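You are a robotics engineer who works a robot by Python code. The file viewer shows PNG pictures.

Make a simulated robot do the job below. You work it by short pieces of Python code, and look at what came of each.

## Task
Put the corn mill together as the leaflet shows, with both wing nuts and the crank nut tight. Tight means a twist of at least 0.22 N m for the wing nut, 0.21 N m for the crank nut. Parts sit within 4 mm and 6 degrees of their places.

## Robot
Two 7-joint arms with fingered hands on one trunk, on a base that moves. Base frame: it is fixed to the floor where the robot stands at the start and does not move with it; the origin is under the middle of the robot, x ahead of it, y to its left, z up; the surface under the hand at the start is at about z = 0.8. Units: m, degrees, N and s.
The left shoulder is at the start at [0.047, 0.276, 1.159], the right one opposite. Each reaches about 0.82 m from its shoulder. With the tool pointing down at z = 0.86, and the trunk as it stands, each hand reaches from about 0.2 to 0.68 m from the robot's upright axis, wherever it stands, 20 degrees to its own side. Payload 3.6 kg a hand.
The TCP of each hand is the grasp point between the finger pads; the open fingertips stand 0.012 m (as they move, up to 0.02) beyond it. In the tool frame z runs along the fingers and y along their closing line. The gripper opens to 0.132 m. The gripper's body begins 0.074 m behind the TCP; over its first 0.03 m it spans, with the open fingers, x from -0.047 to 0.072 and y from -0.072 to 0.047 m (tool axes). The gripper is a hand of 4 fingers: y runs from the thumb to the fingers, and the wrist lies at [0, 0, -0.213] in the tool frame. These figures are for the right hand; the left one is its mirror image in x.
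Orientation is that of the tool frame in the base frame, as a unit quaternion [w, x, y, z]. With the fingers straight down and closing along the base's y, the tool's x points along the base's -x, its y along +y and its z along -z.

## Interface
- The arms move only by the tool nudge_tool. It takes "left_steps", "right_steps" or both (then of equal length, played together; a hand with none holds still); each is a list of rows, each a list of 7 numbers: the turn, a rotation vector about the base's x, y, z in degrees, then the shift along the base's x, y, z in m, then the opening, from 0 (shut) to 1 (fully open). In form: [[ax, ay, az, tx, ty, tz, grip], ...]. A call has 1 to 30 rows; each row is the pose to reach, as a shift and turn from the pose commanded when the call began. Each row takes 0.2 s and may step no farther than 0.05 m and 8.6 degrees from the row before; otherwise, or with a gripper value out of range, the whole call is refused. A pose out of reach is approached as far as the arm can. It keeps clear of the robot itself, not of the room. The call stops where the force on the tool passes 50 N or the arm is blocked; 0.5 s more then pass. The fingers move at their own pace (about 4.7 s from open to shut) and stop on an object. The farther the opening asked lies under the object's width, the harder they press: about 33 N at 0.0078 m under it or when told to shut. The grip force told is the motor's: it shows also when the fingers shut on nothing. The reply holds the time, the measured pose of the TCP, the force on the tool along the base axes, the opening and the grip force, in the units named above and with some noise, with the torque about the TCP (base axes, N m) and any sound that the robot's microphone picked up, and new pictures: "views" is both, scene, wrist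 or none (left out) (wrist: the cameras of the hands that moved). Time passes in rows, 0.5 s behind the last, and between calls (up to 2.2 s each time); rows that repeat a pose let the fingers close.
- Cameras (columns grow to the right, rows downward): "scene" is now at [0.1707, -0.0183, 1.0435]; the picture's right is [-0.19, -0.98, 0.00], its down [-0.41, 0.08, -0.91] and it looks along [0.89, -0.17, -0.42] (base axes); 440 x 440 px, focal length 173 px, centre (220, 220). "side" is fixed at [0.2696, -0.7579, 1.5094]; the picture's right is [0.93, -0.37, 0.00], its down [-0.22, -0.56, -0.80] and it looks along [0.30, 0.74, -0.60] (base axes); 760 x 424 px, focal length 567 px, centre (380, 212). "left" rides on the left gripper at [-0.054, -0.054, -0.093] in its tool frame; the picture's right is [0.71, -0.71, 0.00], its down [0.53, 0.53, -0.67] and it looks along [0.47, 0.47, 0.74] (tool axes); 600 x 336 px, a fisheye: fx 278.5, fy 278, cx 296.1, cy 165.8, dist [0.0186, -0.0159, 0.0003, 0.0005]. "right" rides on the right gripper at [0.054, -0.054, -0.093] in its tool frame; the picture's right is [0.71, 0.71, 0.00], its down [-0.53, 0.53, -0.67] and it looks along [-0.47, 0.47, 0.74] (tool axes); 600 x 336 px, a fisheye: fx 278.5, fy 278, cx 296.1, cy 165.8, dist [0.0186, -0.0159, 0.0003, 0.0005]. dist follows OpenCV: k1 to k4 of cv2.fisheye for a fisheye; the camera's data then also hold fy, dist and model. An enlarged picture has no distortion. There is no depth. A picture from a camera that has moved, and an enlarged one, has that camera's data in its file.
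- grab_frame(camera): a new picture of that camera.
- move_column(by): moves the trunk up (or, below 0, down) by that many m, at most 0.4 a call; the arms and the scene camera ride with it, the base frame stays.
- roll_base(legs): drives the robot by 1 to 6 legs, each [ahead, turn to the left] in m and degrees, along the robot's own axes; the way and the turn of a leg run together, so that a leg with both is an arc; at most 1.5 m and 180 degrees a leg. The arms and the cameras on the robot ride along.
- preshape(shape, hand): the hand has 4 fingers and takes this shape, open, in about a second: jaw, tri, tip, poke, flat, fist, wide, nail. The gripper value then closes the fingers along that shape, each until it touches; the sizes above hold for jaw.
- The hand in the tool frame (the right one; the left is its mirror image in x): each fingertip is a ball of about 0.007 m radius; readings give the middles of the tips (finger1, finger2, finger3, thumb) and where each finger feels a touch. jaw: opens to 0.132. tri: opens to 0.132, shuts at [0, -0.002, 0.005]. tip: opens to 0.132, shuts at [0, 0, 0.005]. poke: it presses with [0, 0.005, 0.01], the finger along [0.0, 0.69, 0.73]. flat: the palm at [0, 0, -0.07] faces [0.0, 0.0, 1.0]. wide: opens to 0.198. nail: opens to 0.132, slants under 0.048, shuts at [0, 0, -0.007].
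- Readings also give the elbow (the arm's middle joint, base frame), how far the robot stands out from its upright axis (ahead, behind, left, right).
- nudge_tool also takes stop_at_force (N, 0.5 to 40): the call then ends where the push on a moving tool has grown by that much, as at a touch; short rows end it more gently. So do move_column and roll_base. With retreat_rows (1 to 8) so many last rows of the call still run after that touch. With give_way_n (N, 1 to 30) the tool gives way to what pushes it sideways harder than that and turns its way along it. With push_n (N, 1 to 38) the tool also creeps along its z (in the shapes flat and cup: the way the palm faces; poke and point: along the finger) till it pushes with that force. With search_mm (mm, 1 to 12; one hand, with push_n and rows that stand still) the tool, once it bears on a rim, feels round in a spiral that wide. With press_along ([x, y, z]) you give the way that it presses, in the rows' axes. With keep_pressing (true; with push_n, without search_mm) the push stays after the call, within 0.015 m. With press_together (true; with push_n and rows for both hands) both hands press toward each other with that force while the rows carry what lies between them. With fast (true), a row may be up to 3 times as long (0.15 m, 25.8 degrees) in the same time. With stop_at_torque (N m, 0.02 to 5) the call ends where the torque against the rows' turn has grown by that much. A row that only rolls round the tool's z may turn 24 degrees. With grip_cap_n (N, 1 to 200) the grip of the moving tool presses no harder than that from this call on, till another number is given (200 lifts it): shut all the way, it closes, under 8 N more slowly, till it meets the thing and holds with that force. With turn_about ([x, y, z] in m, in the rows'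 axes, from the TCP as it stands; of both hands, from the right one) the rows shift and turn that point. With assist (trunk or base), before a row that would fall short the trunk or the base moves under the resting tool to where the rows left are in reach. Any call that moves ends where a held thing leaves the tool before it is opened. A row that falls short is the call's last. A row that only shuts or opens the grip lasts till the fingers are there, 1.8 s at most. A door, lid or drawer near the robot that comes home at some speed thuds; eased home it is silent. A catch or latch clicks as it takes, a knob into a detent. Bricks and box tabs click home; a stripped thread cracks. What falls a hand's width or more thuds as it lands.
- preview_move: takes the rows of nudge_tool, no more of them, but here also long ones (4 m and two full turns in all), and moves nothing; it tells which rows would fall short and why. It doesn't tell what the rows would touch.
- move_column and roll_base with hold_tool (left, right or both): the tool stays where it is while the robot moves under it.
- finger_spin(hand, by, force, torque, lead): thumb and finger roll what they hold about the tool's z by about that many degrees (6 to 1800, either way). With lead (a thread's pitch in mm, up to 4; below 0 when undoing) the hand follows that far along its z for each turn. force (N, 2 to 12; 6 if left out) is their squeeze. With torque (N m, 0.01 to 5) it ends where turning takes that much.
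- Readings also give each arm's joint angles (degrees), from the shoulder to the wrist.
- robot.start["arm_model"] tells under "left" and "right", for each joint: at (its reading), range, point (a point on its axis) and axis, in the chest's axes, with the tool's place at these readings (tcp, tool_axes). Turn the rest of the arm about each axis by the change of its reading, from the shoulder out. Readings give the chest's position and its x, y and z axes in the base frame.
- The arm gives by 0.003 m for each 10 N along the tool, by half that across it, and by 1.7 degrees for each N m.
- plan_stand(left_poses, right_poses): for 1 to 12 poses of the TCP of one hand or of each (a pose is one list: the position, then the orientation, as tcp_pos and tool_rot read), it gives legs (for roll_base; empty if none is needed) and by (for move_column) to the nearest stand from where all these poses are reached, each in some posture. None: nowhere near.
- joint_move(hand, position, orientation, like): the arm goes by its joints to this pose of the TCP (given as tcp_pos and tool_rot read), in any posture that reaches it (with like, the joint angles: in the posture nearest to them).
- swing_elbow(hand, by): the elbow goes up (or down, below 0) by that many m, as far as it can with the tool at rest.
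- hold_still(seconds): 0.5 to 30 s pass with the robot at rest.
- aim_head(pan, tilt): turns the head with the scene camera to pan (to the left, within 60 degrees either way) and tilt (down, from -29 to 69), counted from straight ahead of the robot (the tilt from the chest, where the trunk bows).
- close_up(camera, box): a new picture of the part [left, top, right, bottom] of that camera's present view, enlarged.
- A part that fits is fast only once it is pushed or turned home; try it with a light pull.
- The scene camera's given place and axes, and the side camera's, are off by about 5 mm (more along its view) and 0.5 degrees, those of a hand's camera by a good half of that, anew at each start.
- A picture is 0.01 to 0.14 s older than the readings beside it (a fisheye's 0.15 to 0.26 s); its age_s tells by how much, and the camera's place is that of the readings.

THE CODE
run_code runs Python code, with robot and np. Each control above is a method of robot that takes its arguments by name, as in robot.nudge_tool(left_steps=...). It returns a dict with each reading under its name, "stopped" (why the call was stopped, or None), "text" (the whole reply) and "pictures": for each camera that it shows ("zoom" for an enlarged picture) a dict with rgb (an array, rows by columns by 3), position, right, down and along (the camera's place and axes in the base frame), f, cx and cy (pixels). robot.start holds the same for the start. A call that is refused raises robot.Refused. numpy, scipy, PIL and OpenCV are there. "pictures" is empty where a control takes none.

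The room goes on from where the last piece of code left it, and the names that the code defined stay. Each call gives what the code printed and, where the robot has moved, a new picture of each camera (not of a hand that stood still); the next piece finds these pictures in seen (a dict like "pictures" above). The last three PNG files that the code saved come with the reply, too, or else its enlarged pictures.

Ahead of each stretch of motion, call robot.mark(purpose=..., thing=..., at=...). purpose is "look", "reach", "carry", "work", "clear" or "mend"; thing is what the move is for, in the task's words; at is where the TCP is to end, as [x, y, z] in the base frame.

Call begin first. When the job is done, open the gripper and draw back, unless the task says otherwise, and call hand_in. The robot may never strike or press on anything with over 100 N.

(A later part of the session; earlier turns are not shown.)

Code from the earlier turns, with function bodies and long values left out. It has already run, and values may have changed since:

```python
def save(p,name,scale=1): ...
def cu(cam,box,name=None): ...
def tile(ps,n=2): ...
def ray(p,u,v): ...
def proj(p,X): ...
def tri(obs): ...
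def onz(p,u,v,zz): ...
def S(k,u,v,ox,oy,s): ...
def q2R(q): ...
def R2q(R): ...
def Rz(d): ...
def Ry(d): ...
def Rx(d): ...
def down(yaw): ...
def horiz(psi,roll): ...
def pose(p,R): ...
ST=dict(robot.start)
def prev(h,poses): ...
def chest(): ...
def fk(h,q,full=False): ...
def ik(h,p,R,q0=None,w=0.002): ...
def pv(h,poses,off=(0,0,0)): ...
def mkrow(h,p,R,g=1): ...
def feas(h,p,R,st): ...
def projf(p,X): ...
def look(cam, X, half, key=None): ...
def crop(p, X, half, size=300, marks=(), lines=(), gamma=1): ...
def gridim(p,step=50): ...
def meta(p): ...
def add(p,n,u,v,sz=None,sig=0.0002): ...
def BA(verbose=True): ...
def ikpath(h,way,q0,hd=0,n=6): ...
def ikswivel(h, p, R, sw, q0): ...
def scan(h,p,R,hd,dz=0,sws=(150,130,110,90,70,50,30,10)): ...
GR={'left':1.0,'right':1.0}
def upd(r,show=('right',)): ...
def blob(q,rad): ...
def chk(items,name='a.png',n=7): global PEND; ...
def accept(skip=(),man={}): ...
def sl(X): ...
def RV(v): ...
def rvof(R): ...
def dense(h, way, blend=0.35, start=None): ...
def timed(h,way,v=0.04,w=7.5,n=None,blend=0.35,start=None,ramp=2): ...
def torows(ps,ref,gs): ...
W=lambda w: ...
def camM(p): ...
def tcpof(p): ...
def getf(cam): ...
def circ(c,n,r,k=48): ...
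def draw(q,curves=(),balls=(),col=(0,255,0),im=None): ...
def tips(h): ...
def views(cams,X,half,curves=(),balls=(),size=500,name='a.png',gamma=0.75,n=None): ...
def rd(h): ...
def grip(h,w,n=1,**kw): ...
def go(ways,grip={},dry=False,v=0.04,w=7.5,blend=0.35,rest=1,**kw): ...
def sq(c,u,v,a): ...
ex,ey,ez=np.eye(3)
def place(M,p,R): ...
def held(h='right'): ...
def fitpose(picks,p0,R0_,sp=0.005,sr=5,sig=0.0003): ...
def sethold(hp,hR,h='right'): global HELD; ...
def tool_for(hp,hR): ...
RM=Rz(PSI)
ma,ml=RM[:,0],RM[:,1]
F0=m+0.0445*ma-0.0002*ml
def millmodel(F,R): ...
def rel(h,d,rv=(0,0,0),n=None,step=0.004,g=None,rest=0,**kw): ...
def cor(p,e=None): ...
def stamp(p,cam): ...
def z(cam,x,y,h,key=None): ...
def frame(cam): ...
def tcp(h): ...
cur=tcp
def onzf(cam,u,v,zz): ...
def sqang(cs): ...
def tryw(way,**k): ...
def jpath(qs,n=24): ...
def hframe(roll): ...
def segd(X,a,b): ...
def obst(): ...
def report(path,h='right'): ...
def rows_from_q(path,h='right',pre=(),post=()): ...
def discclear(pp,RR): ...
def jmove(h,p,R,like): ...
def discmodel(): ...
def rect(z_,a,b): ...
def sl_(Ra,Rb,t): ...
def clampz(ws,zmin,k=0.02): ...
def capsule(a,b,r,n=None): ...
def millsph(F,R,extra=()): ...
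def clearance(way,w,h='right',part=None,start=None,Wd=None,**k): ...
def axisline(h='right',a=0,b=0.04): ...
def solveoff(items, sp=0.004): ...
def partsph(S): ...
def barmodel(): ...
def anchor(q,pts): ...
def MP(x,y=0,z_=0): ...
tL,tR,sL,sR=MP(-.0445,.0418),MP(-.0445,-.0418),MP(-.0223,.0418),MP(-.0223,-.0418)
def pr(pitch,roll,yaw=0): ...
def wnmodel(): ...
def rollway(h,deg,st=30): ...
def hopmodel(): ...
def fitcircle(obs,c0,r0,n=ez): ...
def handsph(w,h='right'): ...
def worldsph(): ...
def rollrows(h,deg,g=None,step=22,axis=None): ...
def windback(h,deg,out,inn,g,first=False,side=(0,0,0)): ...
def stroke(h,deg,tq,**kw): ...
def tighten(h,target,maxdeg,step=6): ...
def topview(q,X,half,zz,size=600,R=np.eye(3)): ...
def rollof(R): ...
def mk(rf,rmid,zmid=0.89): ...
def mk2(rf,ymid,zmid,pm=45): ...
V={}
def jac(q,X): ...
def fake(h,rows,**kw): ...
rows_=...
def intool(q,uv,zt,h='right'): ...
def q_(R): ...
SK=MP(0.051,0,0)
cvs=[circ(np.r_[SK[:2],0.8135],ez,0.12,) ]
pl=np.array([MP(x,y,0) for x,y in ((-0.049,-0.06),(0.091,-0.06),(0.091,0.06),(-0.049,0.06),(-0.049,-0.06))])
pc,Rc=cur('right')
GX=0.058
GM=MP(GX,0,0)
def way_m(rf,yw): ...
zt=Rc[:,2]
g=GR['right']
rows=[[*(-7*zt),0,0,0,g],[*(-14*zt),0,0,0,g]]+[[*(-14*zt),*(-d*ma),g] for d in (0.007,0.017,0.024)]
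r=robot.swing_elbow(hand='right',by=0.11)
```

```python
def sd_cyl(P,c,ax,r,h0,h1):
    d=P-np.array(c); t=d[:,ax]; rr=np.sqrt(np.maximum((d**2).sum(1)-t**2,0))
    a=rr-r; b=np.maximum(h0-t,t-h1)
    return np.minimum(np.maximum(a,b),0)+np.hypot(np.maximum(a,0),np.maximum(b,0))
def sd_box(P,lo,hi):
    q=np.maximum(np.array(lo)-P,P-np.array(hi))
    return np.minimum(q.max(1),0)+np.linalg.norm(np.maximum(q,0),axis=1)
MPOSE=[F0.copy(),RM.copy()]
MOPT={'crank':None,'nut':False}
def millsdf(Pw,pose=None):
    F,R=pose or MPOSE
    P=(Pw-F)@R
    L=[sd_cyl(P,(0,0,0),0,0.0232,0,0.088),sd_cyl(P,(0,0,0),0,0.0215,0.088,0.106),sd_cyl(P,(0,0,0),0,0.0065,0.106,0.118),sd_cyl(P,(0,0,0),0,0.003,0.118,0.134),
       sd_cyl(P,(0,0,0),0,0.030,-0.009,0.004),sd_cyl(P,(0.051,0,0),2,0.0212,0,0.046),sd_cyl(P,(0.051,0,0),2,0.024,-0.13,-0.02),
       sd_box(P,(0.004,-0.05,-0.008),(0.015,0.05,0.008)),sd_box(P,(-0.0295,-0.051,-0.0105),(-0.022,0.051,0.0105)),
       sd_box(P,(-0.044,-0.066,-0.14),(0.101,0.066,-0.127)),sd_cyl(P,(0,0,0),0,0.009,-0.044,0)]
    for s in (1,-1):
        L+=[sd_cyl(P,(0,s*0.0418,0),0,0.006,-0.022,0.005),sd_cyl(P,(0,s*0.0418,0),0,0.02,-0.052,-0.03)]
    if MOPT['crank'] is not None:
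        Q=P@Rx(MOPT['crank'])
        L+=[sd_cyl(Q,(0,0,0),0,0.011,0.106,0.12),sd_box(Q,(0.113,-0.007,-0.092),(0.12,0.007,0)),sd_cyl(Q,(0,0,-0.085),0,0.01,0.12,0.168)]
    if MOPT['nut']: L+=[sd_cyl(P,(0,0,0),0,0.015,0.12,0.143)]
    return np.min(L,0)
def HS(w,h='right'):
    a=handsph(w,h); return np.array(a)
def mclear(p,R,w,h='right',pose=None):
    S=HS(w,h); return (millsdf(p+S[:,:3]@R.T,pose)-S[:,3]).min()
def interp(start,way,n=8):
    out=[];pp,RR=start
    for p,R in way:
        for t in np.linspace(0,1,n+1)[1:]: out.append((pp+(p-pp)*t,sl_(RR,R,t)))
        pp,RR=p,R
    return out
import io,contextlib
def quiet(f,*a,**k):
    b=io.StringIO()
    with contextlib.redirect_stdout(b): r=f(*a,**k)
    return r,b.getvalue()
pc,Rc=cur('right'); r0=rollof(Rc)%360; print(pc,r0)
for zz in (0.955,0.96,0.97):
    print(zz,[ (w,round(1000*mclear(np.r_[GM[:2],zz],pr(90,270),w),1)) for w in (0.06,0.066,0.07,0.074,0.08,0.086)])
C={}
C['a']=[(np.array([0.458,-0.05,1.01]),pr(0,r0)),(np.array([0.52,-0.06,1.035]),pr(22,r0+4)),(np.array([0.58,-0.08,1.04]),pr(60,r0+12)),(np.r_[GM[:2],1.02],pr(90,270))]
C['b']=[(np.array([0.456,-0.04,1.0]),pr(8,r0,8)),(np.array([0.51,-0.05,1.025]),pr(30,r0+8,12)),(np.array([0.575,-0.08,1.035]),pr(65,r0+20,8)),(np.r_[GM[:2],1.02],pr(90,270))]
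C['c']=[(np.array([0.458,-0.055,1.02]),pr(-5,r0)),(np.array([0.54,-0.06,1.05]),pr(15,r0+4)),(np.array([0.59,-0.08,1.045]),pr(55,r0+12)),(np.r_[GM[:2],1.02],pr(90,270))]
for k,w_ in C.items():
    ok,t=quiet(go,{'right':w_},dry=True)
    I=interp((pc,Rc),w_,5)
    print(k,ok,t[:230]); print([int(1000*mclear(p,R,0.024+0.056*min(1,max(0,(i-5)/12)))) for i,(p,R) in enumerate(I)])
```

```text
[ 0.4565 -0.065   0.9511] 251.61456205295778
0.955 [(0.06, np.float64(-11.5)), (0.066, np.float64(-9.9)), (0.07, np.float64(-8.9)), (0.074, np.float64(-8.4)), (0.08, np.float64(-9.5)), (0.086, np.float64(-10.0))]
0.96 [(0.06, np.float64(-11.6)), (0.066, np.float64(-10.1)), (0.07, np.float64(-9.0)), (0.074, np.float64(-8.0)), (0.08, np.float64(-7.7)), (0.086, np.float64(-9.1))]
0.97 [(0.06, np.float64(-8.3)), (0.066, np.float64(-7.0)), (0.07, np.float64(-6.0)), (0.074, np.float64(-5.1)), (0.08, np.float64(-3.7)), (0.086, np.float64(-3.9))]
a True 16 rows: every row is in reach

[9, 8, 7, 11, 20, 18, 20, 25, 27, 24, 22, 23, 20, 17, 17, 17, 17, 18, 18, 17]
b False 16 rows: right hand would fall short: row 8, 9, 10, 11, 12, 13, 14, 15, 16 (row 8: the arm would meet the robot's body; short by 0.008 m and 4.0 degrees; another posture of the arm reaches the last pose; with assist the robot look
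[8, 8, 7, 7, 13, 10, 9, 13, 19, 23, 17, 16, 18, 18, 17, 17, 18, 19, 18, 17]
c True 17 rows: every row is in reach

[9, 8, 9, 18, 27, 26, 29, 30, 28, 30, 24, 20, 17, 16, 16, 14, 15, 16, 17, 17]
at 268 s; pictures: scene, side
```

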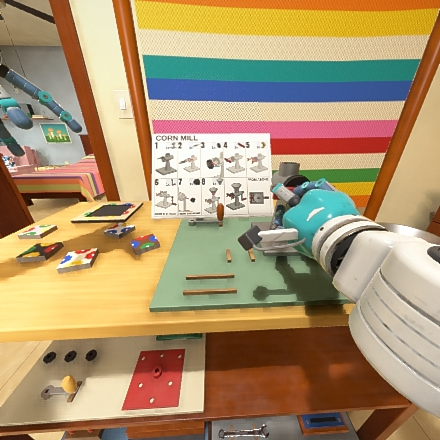

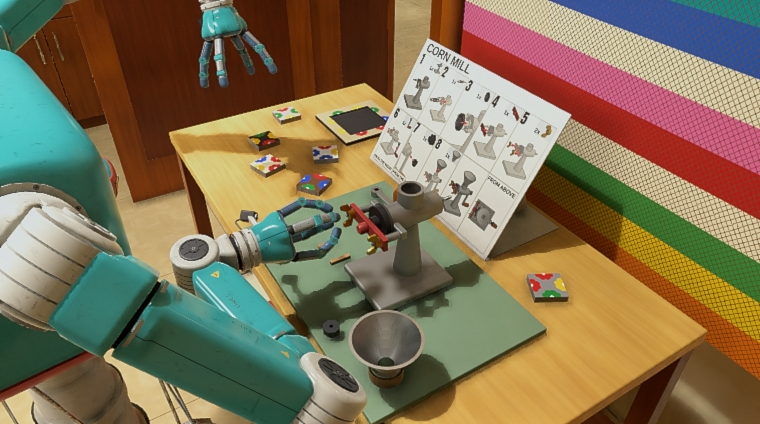

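```python
R_=pr(90,270);print(np.round(RM.T@R_,2))
for gx in (0.058,0.066,0.07):
  for zz in (0.955,0.962):
    for w in (0.07,0.08):
        S=HS(w);p=np.r_[MP(gx,0,0)[:2],zz];Pw=p+S[:,:3]@R_.T;d=millsdf(Pw)-S[:,3];i=d.argmin()
        print(gx,zz,w,round(d[i]*1000,1),np.round((Pw[i]-F0)@RM,4),np.round(S[i],3))
```

```text
[[ 0.85  0.53  0.  ]
 [ 0.53 -0.85 -0.  ]
 [-0.    0.   -1.  ]]
0.058 0.955 0.07 -8.9 [ 0.0223 -0.0221 -0.003 ] [-0.042  0.     0.005  0.008]
0.058 0.955 0.08 -9.5 [ 0.0126 -0.0281  0.0065] [-0.053  0.    -0.004  0.008]
0.058 0.962 0.07 -8.7 [ 0.0223 -0.0221  0.004 ] [-0.042  0.     0.005  0.008]
0.058 0.962 0.08 -7.2 [ 0.0153 -0.0264  0.0088] [-0.05   0.     0.     0.008]
0.066 0.955 0.07 -8.9 [ 0.0303 -0.0221 -0.003 ] [-0.042  0.     0.005  0.008]
0.066 0.955 0.08 -6.3 [ 0.026  -0.0247 -0.003 ] [-0.047  0.     0.005  0.008]
0.066 0.962 0.07 -8.7 [ 0.0303 -0.0221  0.004 ] [-0.042  0.     0.005  0.008]
0.066 0.962 0.08 -6.1 [ 0.026  -0.0247  0.004 ] [-0.047  0.     0.005  0.008]
0.07 0.955 0.07 -8.9 [ 0.0343 -0.0221 -0.003 ] [-0.042  0.     0.005  0.008]
0.07 0.955 0.08 -6.3 [ 0.03   -0.0247 -0.003 ] [-0.047  0.     0.005  0.008]
0.07 0.962 0.07 -8.7 [ 0.0343 -0.0221  0.004 ] [-0.042  0.     0.005  0.008]
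0.07 0.962 0.08 -6.1 [ 0.03   -0.0247  0.004 ] [-0.047  0.     0.005  0.008]
at 268 s; pictures: none, as the robot has not moved
```

```python
x_=RM.T@pr(90,270)[:,0]; RD=270-(45-np.degrees(np.arctan2(x_[1],x_[0])));print(RD)
R_=pr(90,RD);print(np.round(RM.T@R_,2))
for gx in (0.058,0.063,0.068):
  for zz in (0.953,0.958):
    for w in (0.07,0.08):
        S=HS(w);p=np.r_[MP(gx,0,0)[:2],zz];Pw=p+S[:,:3]@R_.T;d=millsdf(Pw)-S[:,3];i=d.argmin()
        print(gx,zz,w,round(d[i]*1000,1),np.round((Pw[i]-F0)@RM,4),np.round(S[i],3))
print(np.round(RM.T@pr(0,0),2))
```

```text
256.743709513032
[[ 0.71  0.71  0.  ]
 [ 0.71 -0.71 -0.  ]
 [-0.    0.   -1.  ]]
0.058 0.953 0.07 -3.5 [0.0205 0.0375 0.0084] [ 0.    -0.053 -0.008  0.009]
0.058 0.953 0.08 -5.8 [0.018  0.04   0.0092] [ 0.    -0.057 -0.009  0.009]
0.058 0.958 0.07 -1.5 [ 0.0283  0.0297 -0.    ] [ 0.    -0.042  0.005  0.008]
0.058 0.958 0.08 -2.6 [0.0202 0.0378 0.0094] [ 0.    -0.053 -0.004  0.008]
0.063 0.953 0.07 -1.1 [ 0.0333  0.0297 -0.005 ] [ 0.    -0.042  0.005  0.008]
0.063 0.953 0.08 -0.9 [0.023  0.04   0.0092] [ 0.    -0.057 -0.009  0.009]
0.063 0.958 0.07 -1.5 [ 0.0333  0.0297 -0.    ] [ 0.    -0.042  0.005  0.008]
0.063 0.958 0.08 1.1 [0.023  0.04   0.0142] [ 0.    -0.057 -0.009  0.009]
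0.068 0.953 0.07 -1.1 [ 0.0383  0.0297 -0.005 ] [ 0.    -0.042  0.005  0.008]
0.068 0.953 0.08 2.4 [ 0.0348  0.0332 -0.005 ] [ 0.    -0.047  0.005  0.008]
0.068 0.958 0.07 -1.5 [ 0.0383  0.0297 -0.    ] [ 0.    -0.042  0.005  0.008]
0.068 0.958 0.08 2.0 [ 0.0348  0.0332 -0.    ] [ 0.    -0.047  0.005  0.008]
[[-0.   -0.    1.  ]
 [-0.85 -0.53 -0.  ]
 [ 0.53 -0.85  0.  ]]
at 268 s; pictures: none, as the robot has not moved
```

```python
GX=0.066; GM=MP(GX,0,0)
w_=[(np.array([0.457,-0.052,1.012]),pr(-1,r0)),(np.array([0.525,-0.06,1.04]),pr(20,r0+1)),(np.array([0.588,-0.08,1.043]),pr(60,r0+4)),(np.r_[GM[:2],1.025],pr(86,RD)),(np.r_[GM[:2],1.0],pr(90,RD))]
ok,t=quiet(go,{'right':w_},dry=True,v=0.035,w=6.5);print(t)
I=interp((pc,Rc),w_,5)
print([int(1000*mclear(p,R,0.024+0.058*min(1,max(0,(i-3)/12)))) for i,(p,R) in enumerate(I)])
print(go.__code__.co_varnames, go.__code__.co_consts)
```

```text
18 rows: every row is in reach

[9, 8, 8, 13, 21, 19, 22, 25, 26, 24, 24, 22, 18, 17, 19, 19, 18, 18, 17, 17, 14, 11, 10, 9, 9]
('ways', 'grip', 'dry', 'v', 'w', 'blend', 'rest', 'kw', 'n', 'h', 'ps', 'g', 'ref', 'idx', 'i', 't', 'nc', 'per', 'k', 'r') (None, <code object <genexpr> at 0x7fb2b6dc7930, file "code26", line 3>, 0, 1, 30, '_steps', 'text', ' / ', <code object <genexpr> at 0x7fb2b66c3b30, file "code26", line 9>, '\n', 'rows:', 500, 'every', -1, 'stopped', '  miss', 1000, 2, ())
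at 268 s; pictures: scene, side
```

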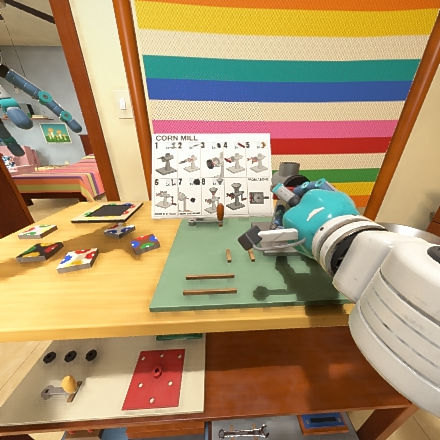

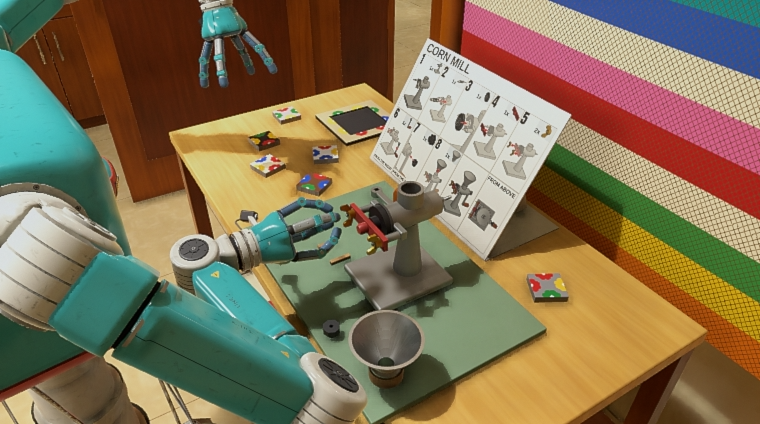

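```python
import dis
b=io.StringIO(); dis.dis(go,file=b,depth=0); s=b.getvalue()
import re
print(' '.join(m for l in s.split('\n') for m in re.findall(r'\((.*)\)$',l))[:2500])
```

```text
ways v w blend max + NULL blend v w ways <code object <genexpr> at 0x7fb2b6dc7930, file "code26", line 3> closure ways n ways h to L3 h, h timed + NULL h ways h v w n blend to L2 ps h ways h to L7 h, h grip get + NULL|self h GR h to L6 g h ways h to L11 h, h cur + NULL h to L10 ref h dry to L21 np unique + NULL|self np linspace + NULL|self 0 n 1 - min + NULL n 30 round + NULL|self astype + NULL|self int idx robot preview_move () ways h i to L19 h, h '_steps' + torows + NULL idx i to L17 i, ps h i to L16 i ref, h g, h len + NULL idx * to L14 i h 'text' t ' / ' join + NULL|self <code object <genexpr> at 0x7fb2b66c3b30, file "code26", line 9> t split + NULL|self '\n' t print + NULL n 'rows:' t None 500 t startswith + NULL|self 'every' ps to L23 h, ps h ps, h -1 rest * += to L22 n, rest += n int + NULL np ceil + NULL|self n 30 / nc int + NULL np ceil + NULL|self n nc / per range + NULL 0 n per to L34 k robot nudge_tool () ways h to L27 h, h '_steps' + torows + NULL ps, h k k per + ref, h g, h per * to L26 h kw r GR update + NULL|self g upd + NULL r tuple + NULL ways ways h to L31 h, h ps, h k k per + -1 to L30 ref h r 'stopped' to L33 to L24 to L35 ways to L37 h print + NULL '  miss' tcp + NULL h 0 ps, h -1 0 - 1000 * round + NULL|self 1 rvof + NULL tcp + NULL h 1 ps, h -1 1 T @ round + NULL|self 2 to L36 r h h h i i h h h
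at 268 s; pictures: none, as the robot has not moved
```

```python
robot.mark(purpose='reach',thing='corn mill body',at=[float(GM[0]),float(GM[1]),0.956])
r=go({'right':w_},grip={'right':W(0.082)},v=0.035,w=6.5,rest=2)
print(ST['right_elbow'])
def millcurves(F,R):
    c=[circ(F+R@np.array([x,0,0]),R[:,0],r) for x,r in ((0,0.03),(0.088,0.0232),(0.106,0.0215),(0.134,0.002))]
    c+=[circ(F+R@np.array([0.051,0,0.0457]),R[:,2],r) for r in (0.016,0.0212)]
    c+=[np.array([F+R@np.array([x,0,0]) for x in (0.106,0.15)])]
    for s in (1,-1):
        c+=[circ(F+R@np.array([-0.0445,s*0.0418,0]),R[:,0],0.002)]
    return c
_=views(['left','right','side','scene'],MP(0.06,0,0.02),0.075,curves=millcurves(F0,RM),name='a.png',size=700,n=2)
```

```text
t 272.4 stopped: None | left_mean force: [0.22, 0.08, 0.05] / right_mean force: [-0.1, 0.22, 0.02] / right joints allow a turn about the tool's z of: [70.0, -270.0]
  right [ 0.6004 -0.0824  1.0011] z [ 0.001  0.005 -1.   ] x [0.586 0.81  0.004] F [-0.3, -0.1, -0.7] T [-0.03, -0.02, 0.0] w 0.0809 g 0.0 q [75.8, 46.1, -47.8, 76.9, 80.3, -107.2, 96.7]
  miss [-1.9  2.2  1.1] [ 0.31 -0.03  0.02]
[0.4461, -0.3136, 1.1339]
at 272 s; pictures: scene, right, side, a.png
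```

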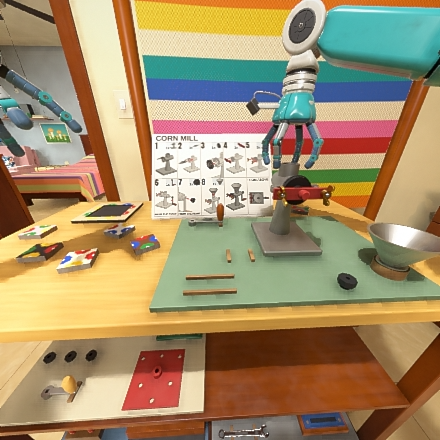

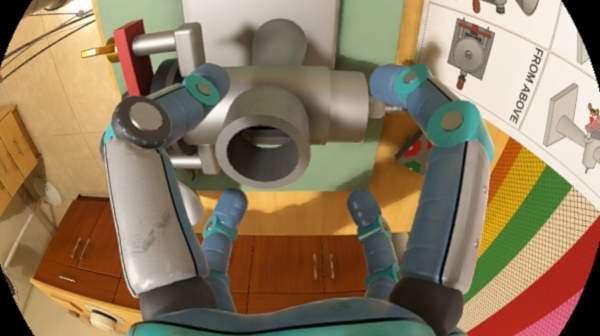

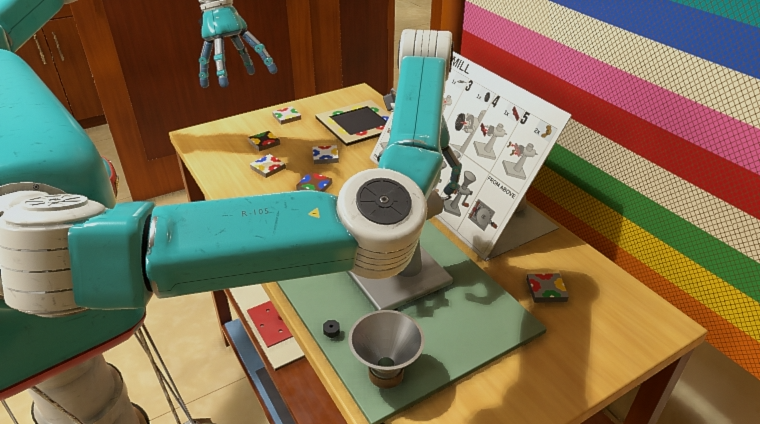

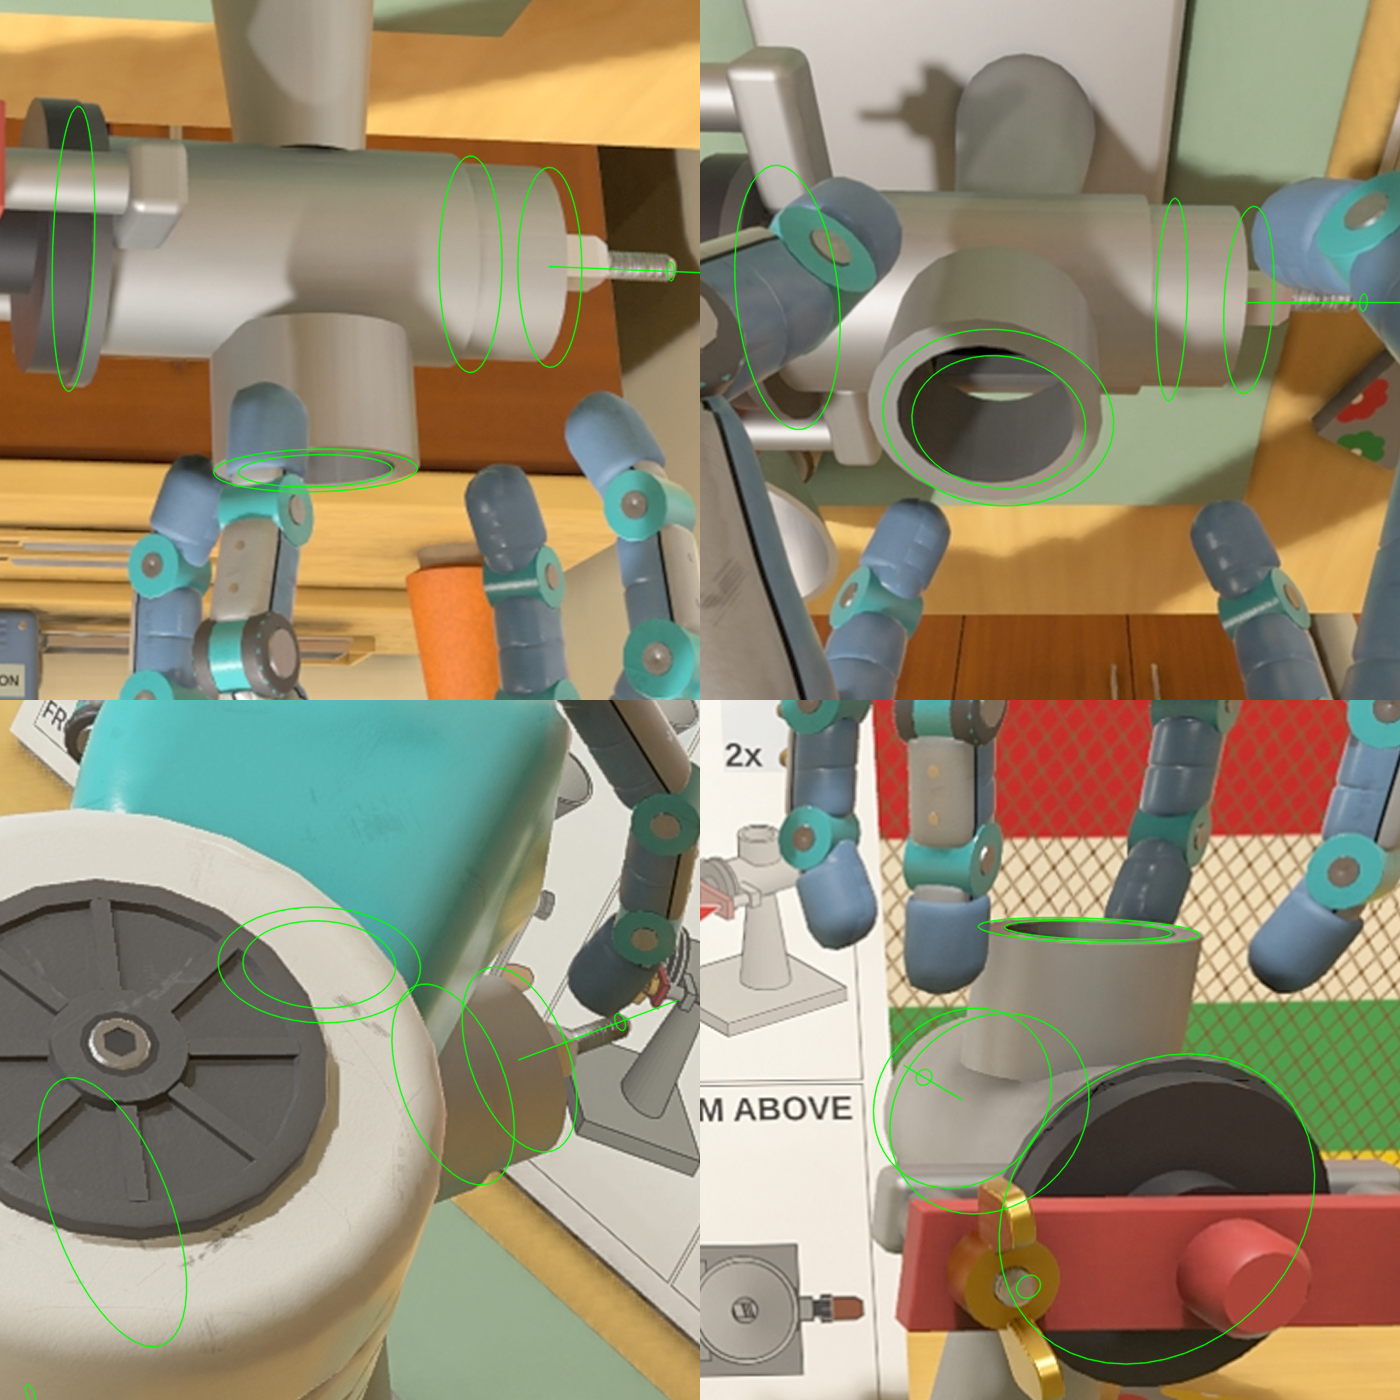

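```python
p,R=tcp('right'); pcur,_R=cur('right')
dxy=-0.002*ma-0.0017*ml; g=GR['right']
rows=[[0,0,0,*(dxy*min(1,(i+1)/2)-ez*d),g] for i,d in enumerate((0.005,0.014,0.024,0.033,0.040,0.044,0.044))]
r=rows_('right',rows,stop_at_force=5)
_=views(['left','right','scene'],MP(0.06,0,0.01),0.075,name='a.png',size=600)
```

```text
t 274.6 stopped: None | right joints allow a turn about the tool's z of: [80.0, -270.0]
  right [ 0.6016 -0.084   0.9575] z [ 0.001  0.005 -1.   ] x [0.586 0.811 0.005] F [-0.4, 0.4, -0.8] T [0.02, 0.02, -0.03] w 0.0809 g 0.1 q [73.4, 47.1, -52.6, 78.3, 80.7, -101.0, 97.0]
  tips [[0.0487, -0.0002, 0.0046], [0.0008, 0.0469, 0.0054], [-0.0466, -0.0006, 0.0055], [-0.0003, -0.0472, 0.005]]
at 275 s; pictures: scene, right, side, a.png
```

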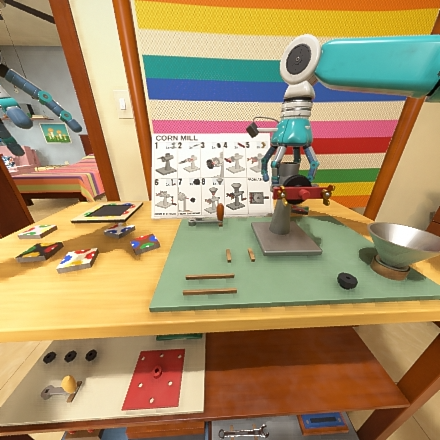

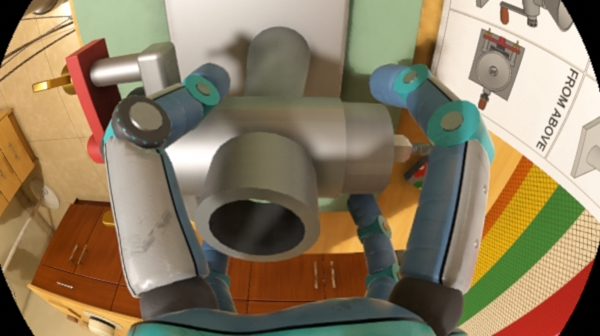

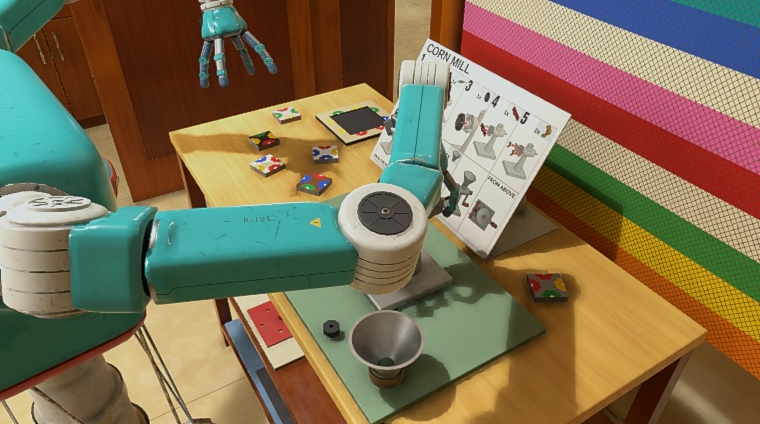

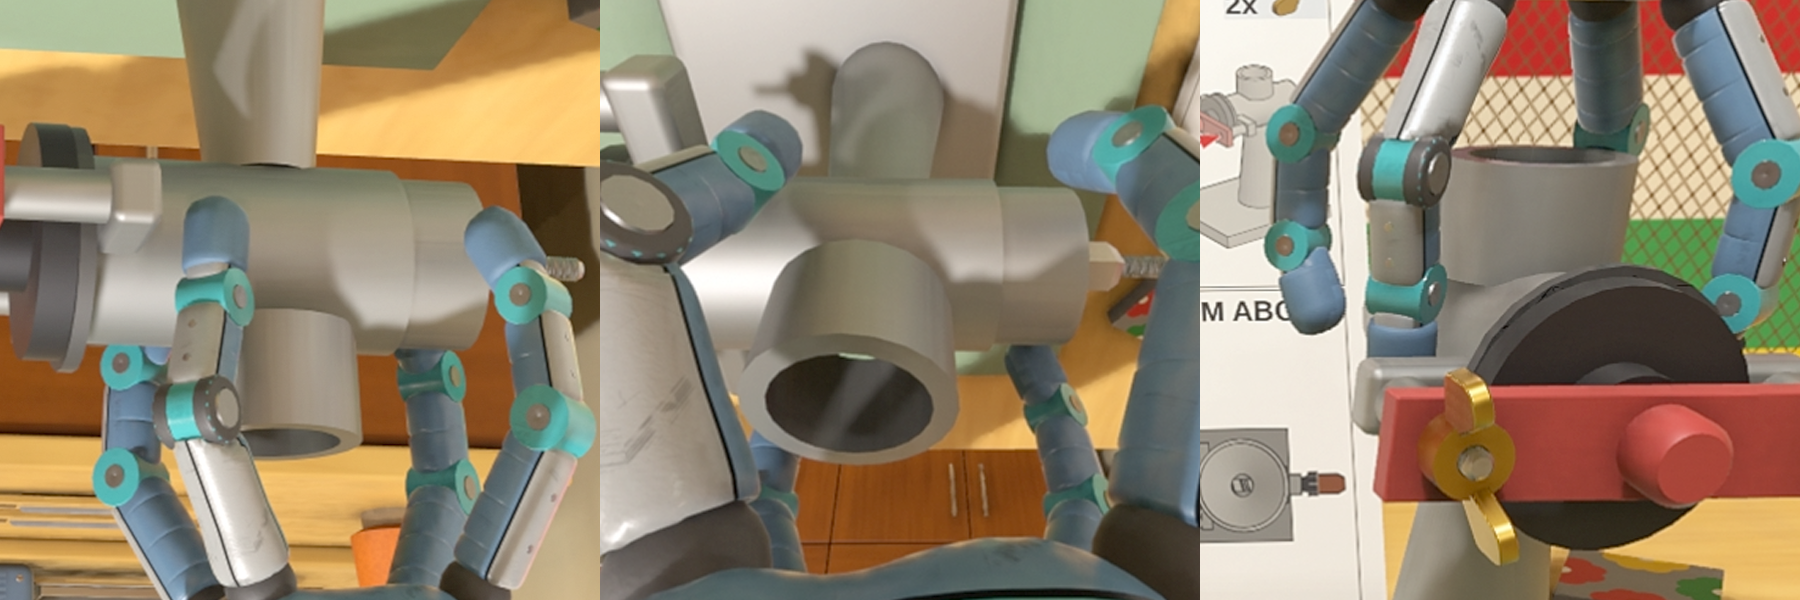

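```python
_=views(['side'],MP(0.04,0,-0.12),0.12,name='b.png',size=900); REFSIDE=V['side']
_=views(['scene'],MP(0.02,0,-0.06),0.12,name='b.png',size=900); REFSCENE=V['scene']
F00,RM0=F0.copy(),RM.copy()
g=W(0.05)
r=rows_('right',[[0,0,0,0,0,-0.003,W(0.076)],[0,0,0,0,0,-0.003,g],[0,0,0,0,0,-0.003,g],[0,0,0,0,0,-0.003,g]])
print(GR)
_=views(['left','right','scene'],MP(0.06,0,0.01),0.075,name='a.png',size=600)
```

```text
t 275.9 stopped: None | left_mean force: [0.21, -0.05, 0.65] / right_mean force: [-0.68, 2.2, 0.14] / right_touch: [[0.0306, 0.0018, 0.0023], [0.0016, 0.03, 0.0029], [-0.0311, -0.0018, 0.0035], [-0.0024, -0.0329, 0.0039]] / right joints allow a turn about the tool's z of: [80.0, -270.0]
  right [ 0.6001 -0.0833  0.9535] z [-0.01   0.004 -1.   ] x [ 0.588  0.809 -0.003] F [-0.3, 4.2, -1.4] T [-0.08, 0.34, -0.06] w 0.0577 g 32.7 q [73.0, 46.9, -52.8, 77.8, 80.9, -101.0, 96.8]
  tips [[0.0331, 0.0002, 0.0041], [-0.0005, 0.0318, 0.0039], [-0.0335, 0.0005, 0.0037], [0.0008, -0.0347, 0.0042]]
{'left': 1.0, 'right': 0.3787878787878788}
at 276 s; pictures: scene, right, side, b.png, a.png
```

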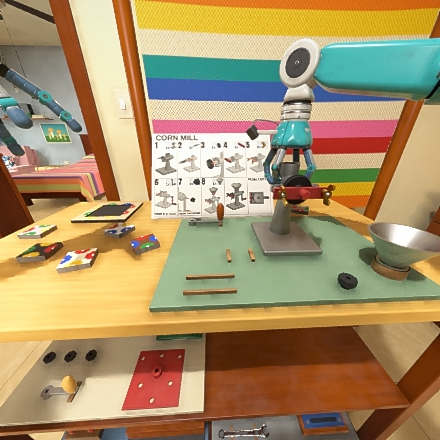

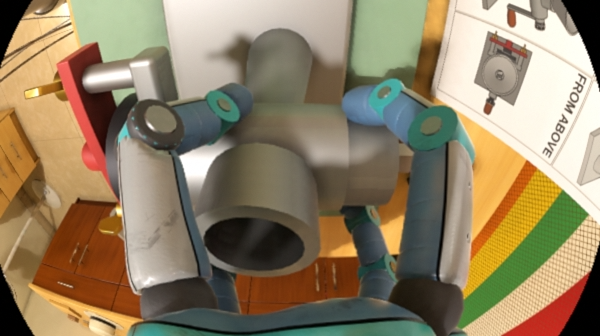

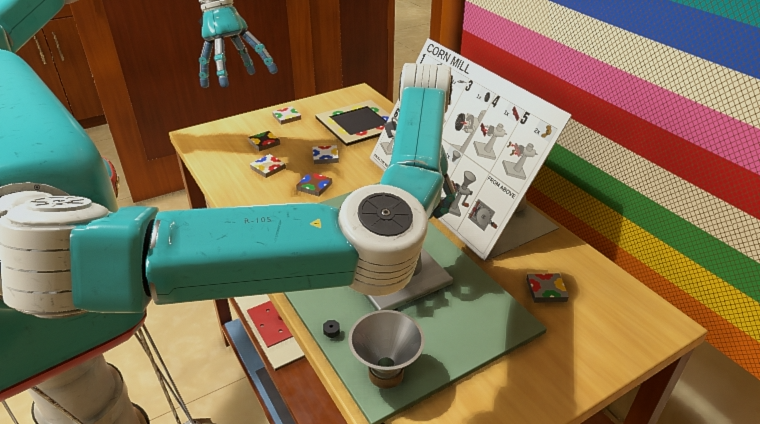

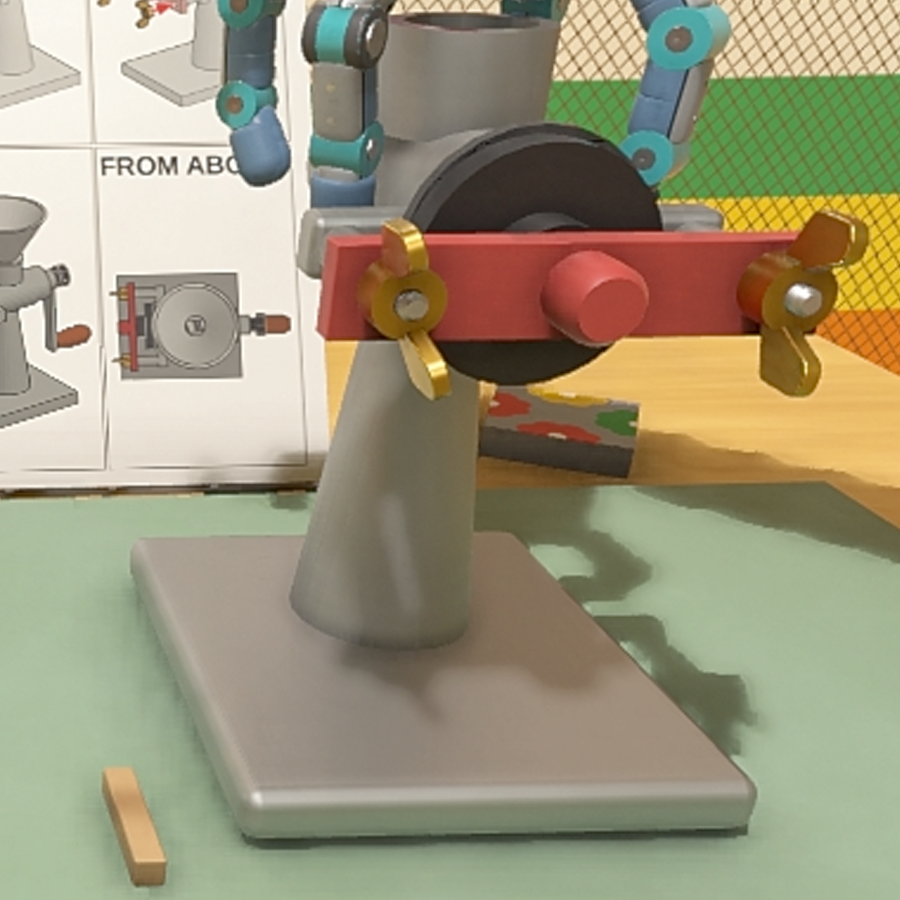

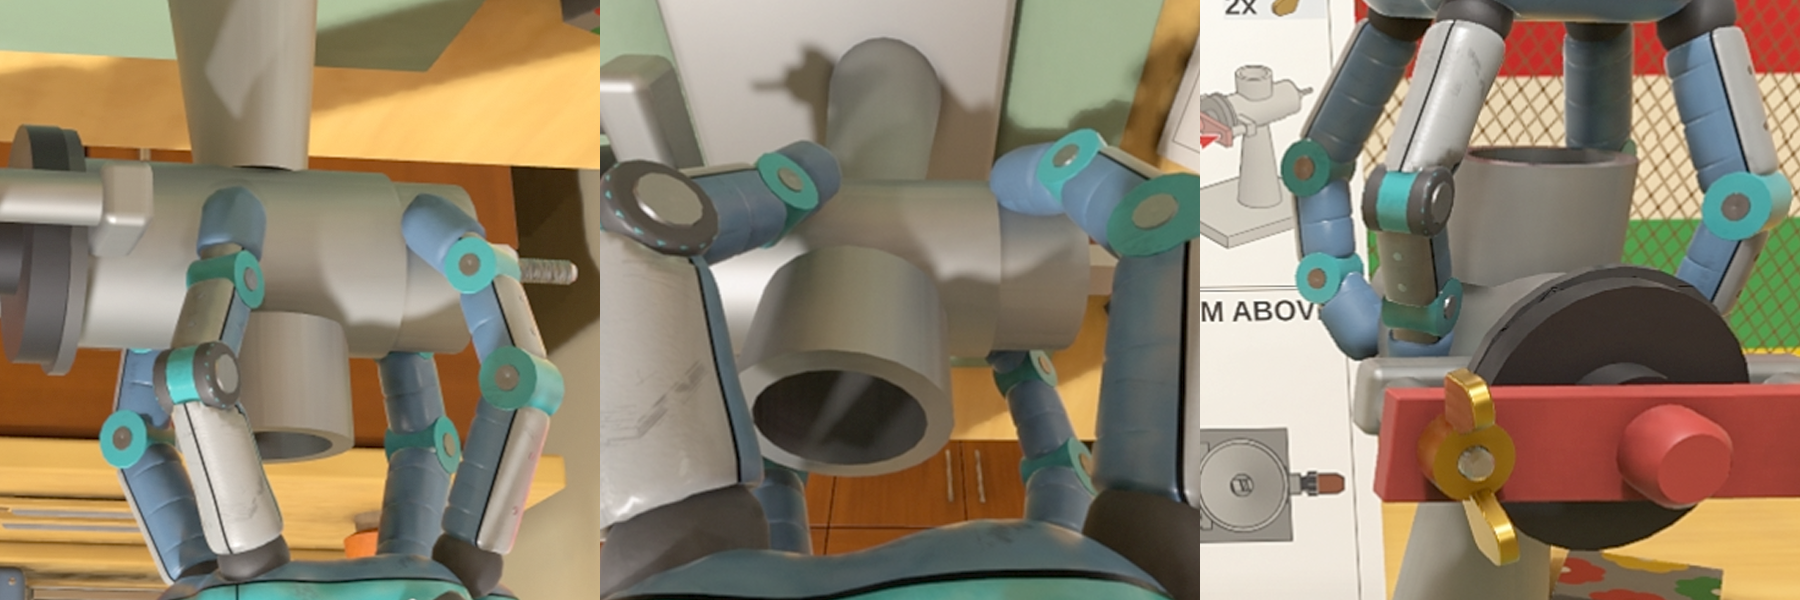

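```python
p,R=tcp('right')
PG0=(p.copy(),R.copy())
PIV=-0.012*ma   # pivot about the socket
robot.mark(purpose='work',thing='corn mill body',at=(p+2*PIV).tolist())
g=GR['right']
rows=[[0,0,a,0,0,zz,g] for a,zz in ((0,0.0015),(1,0.0025),(2,0.0025),(3,0.0025),(4,0.0025),(5.5,0.0025),(7,0.0025),(9,0.0025))]
r=rows_('right',rows,stop_at_torque=1.8,turn_about=PIV.tolist())
print(np.round(rvof(tcp('right')[1]@R.T),2))
_=views(['left','side','scene'],MP(0.04,0,-0.06),0.12,curves=millcurves(F0,RM),name='a.png',size=600)
```

```text
t 278.8 stopped: None | right_touch: [[0.0294, 0.0021, 0.0026], [0.0029, 0.0316, 0.0027], [-0.0309, -0.0015, 0.0037], [-0.0017, -0.0336, 0.0038]] / right joints allow a turn about the tool's z of: [80.0, -260.0]
  right [ 0.6003 -0.0821  0.9527] z [-0.012  0.001 -1.   ] x [ 0.482  0.876 -0.005] F [-1.6, 3.1, -1.0] T [-0.04, 0.44, -1.07] w 0.0581 g 32.7 q [73.2, 46.7, -53.0, 77.9, 80.9, -101.1, 90.0]
  tips [[0.0316, 0.0006, 0.0033], [-0.0005, 0.0318, 0.0039], [-0.0329, 0.001, 0.004], [0.0007, -0.0358, 0.0043]]
[-0.13  0.06  7.25]
at 279 s; pictures: scene, right, side, a.png
```

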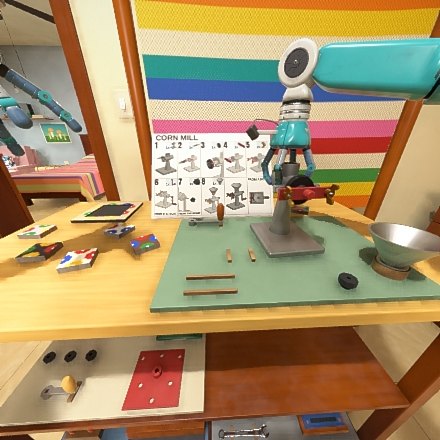

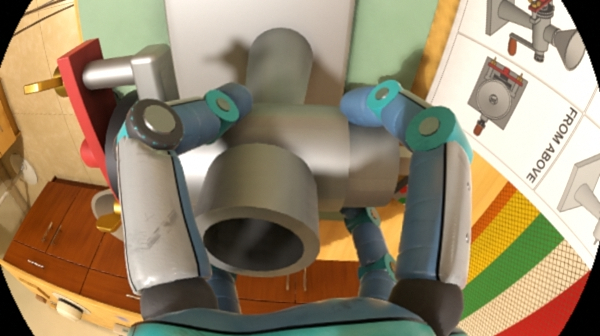

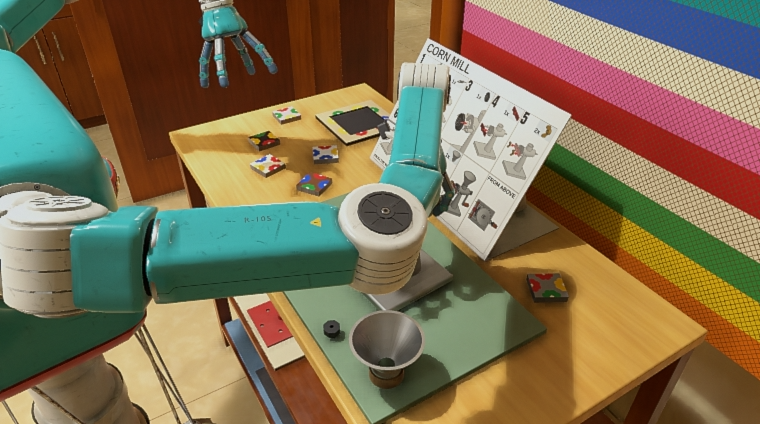

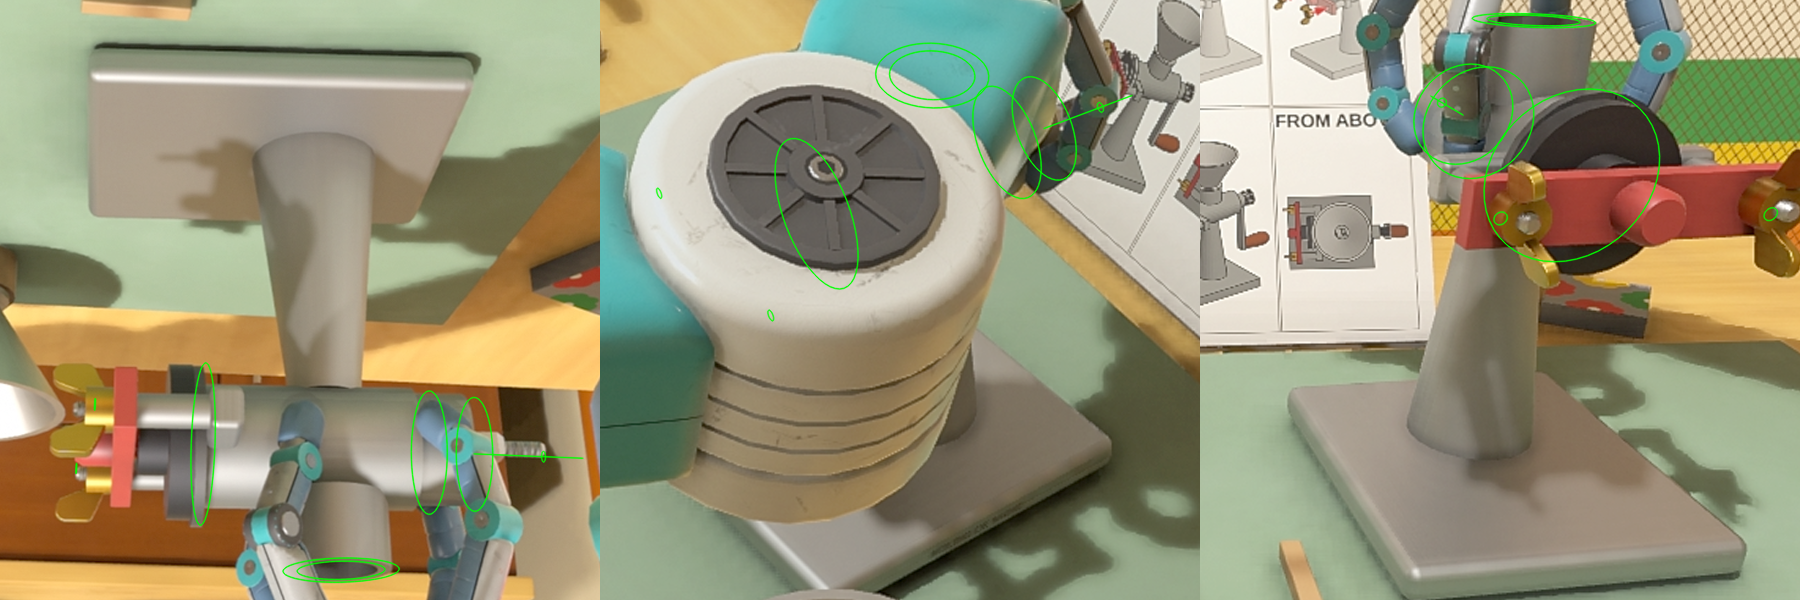

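```python
piv=Rz(9)@PIV
tot=172.8
s=np.r_[2,4.5,6.5,np.full(19,7.5),6.5,5,3,1.5]; s=np.cumsum(s)*tot/s.sum()
rows=[[0,0,float(a),0,0,0,g] for a in s]+[[0,0,tot-1.8,0,0,0,g]]*2
print(len(rows),robot.preview_move(right_steps=rows)['text'][:100])
r=rows_('right',rows,stop_at_torque=1.3,turn_about=piv.tolist())
print(np.round(rvof(tcp('right')[1]@PG0[1].T),2),ST['right_elbow'])
p,R=tcp('right'); dR=Rz(float(np.degrees(np.arctan2((R@PG0[1].T)[1,0],(R@PG0[1].T)[0,0]))))
F1=p+dR@(F00-PG0[0]);F1[2]=F00[2];RM1=dR@RM0;print(F1,np.degrees(np.arctan2(RM1[1,0],RM1[0,0])))
_=views(['left','side','scene'],MP(0.05,0,-0.05),0.12,curves=millcurves(F1,RM1),name='a.png',size=600)
```

```text
28 every row is in reach
right fingertips at the last pose, as now bent (base frame): [[0.584, -0.109, 
t 284.9 stopped: None | right_touch: [[0.0299, 0.0021, 0.0028], [0.0023, 0.0319, 0.0028], [-0.0307, -0.0015, 0.0042], [-0.0021, -0.034, 0.0041]] / right joints allow a turn about the tool's z of: [250.0, -90.0]
  right [ 0.5783 -0.0891  0.9537] z [ 0.011 -0.003 -1.   ] x [-0.599 -0.801 -0.004] F [3.1, -1.8, -4.7] T [0.06, -0.47, -0.56] w 0.0582 g 33.4 q [74.2, 51.7, -58.0, 86.7, 84.6, -97.4, -76.5]
  tips [[0.0316, 0.0006, 0.0033], [-0.0005, 0.0318, 0.0039], [-0.0329, 0.001, 0.004], [0.0007, -0.0358, 0.0043]]
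[ -0.07  -0.13 179.22] [0.4361, -0.3385, 1.1346]
[ 0.6414 -0.0783  0.953 ] -171.67660750162335
at 285 s; pictures: scene, right, side, a.png
```

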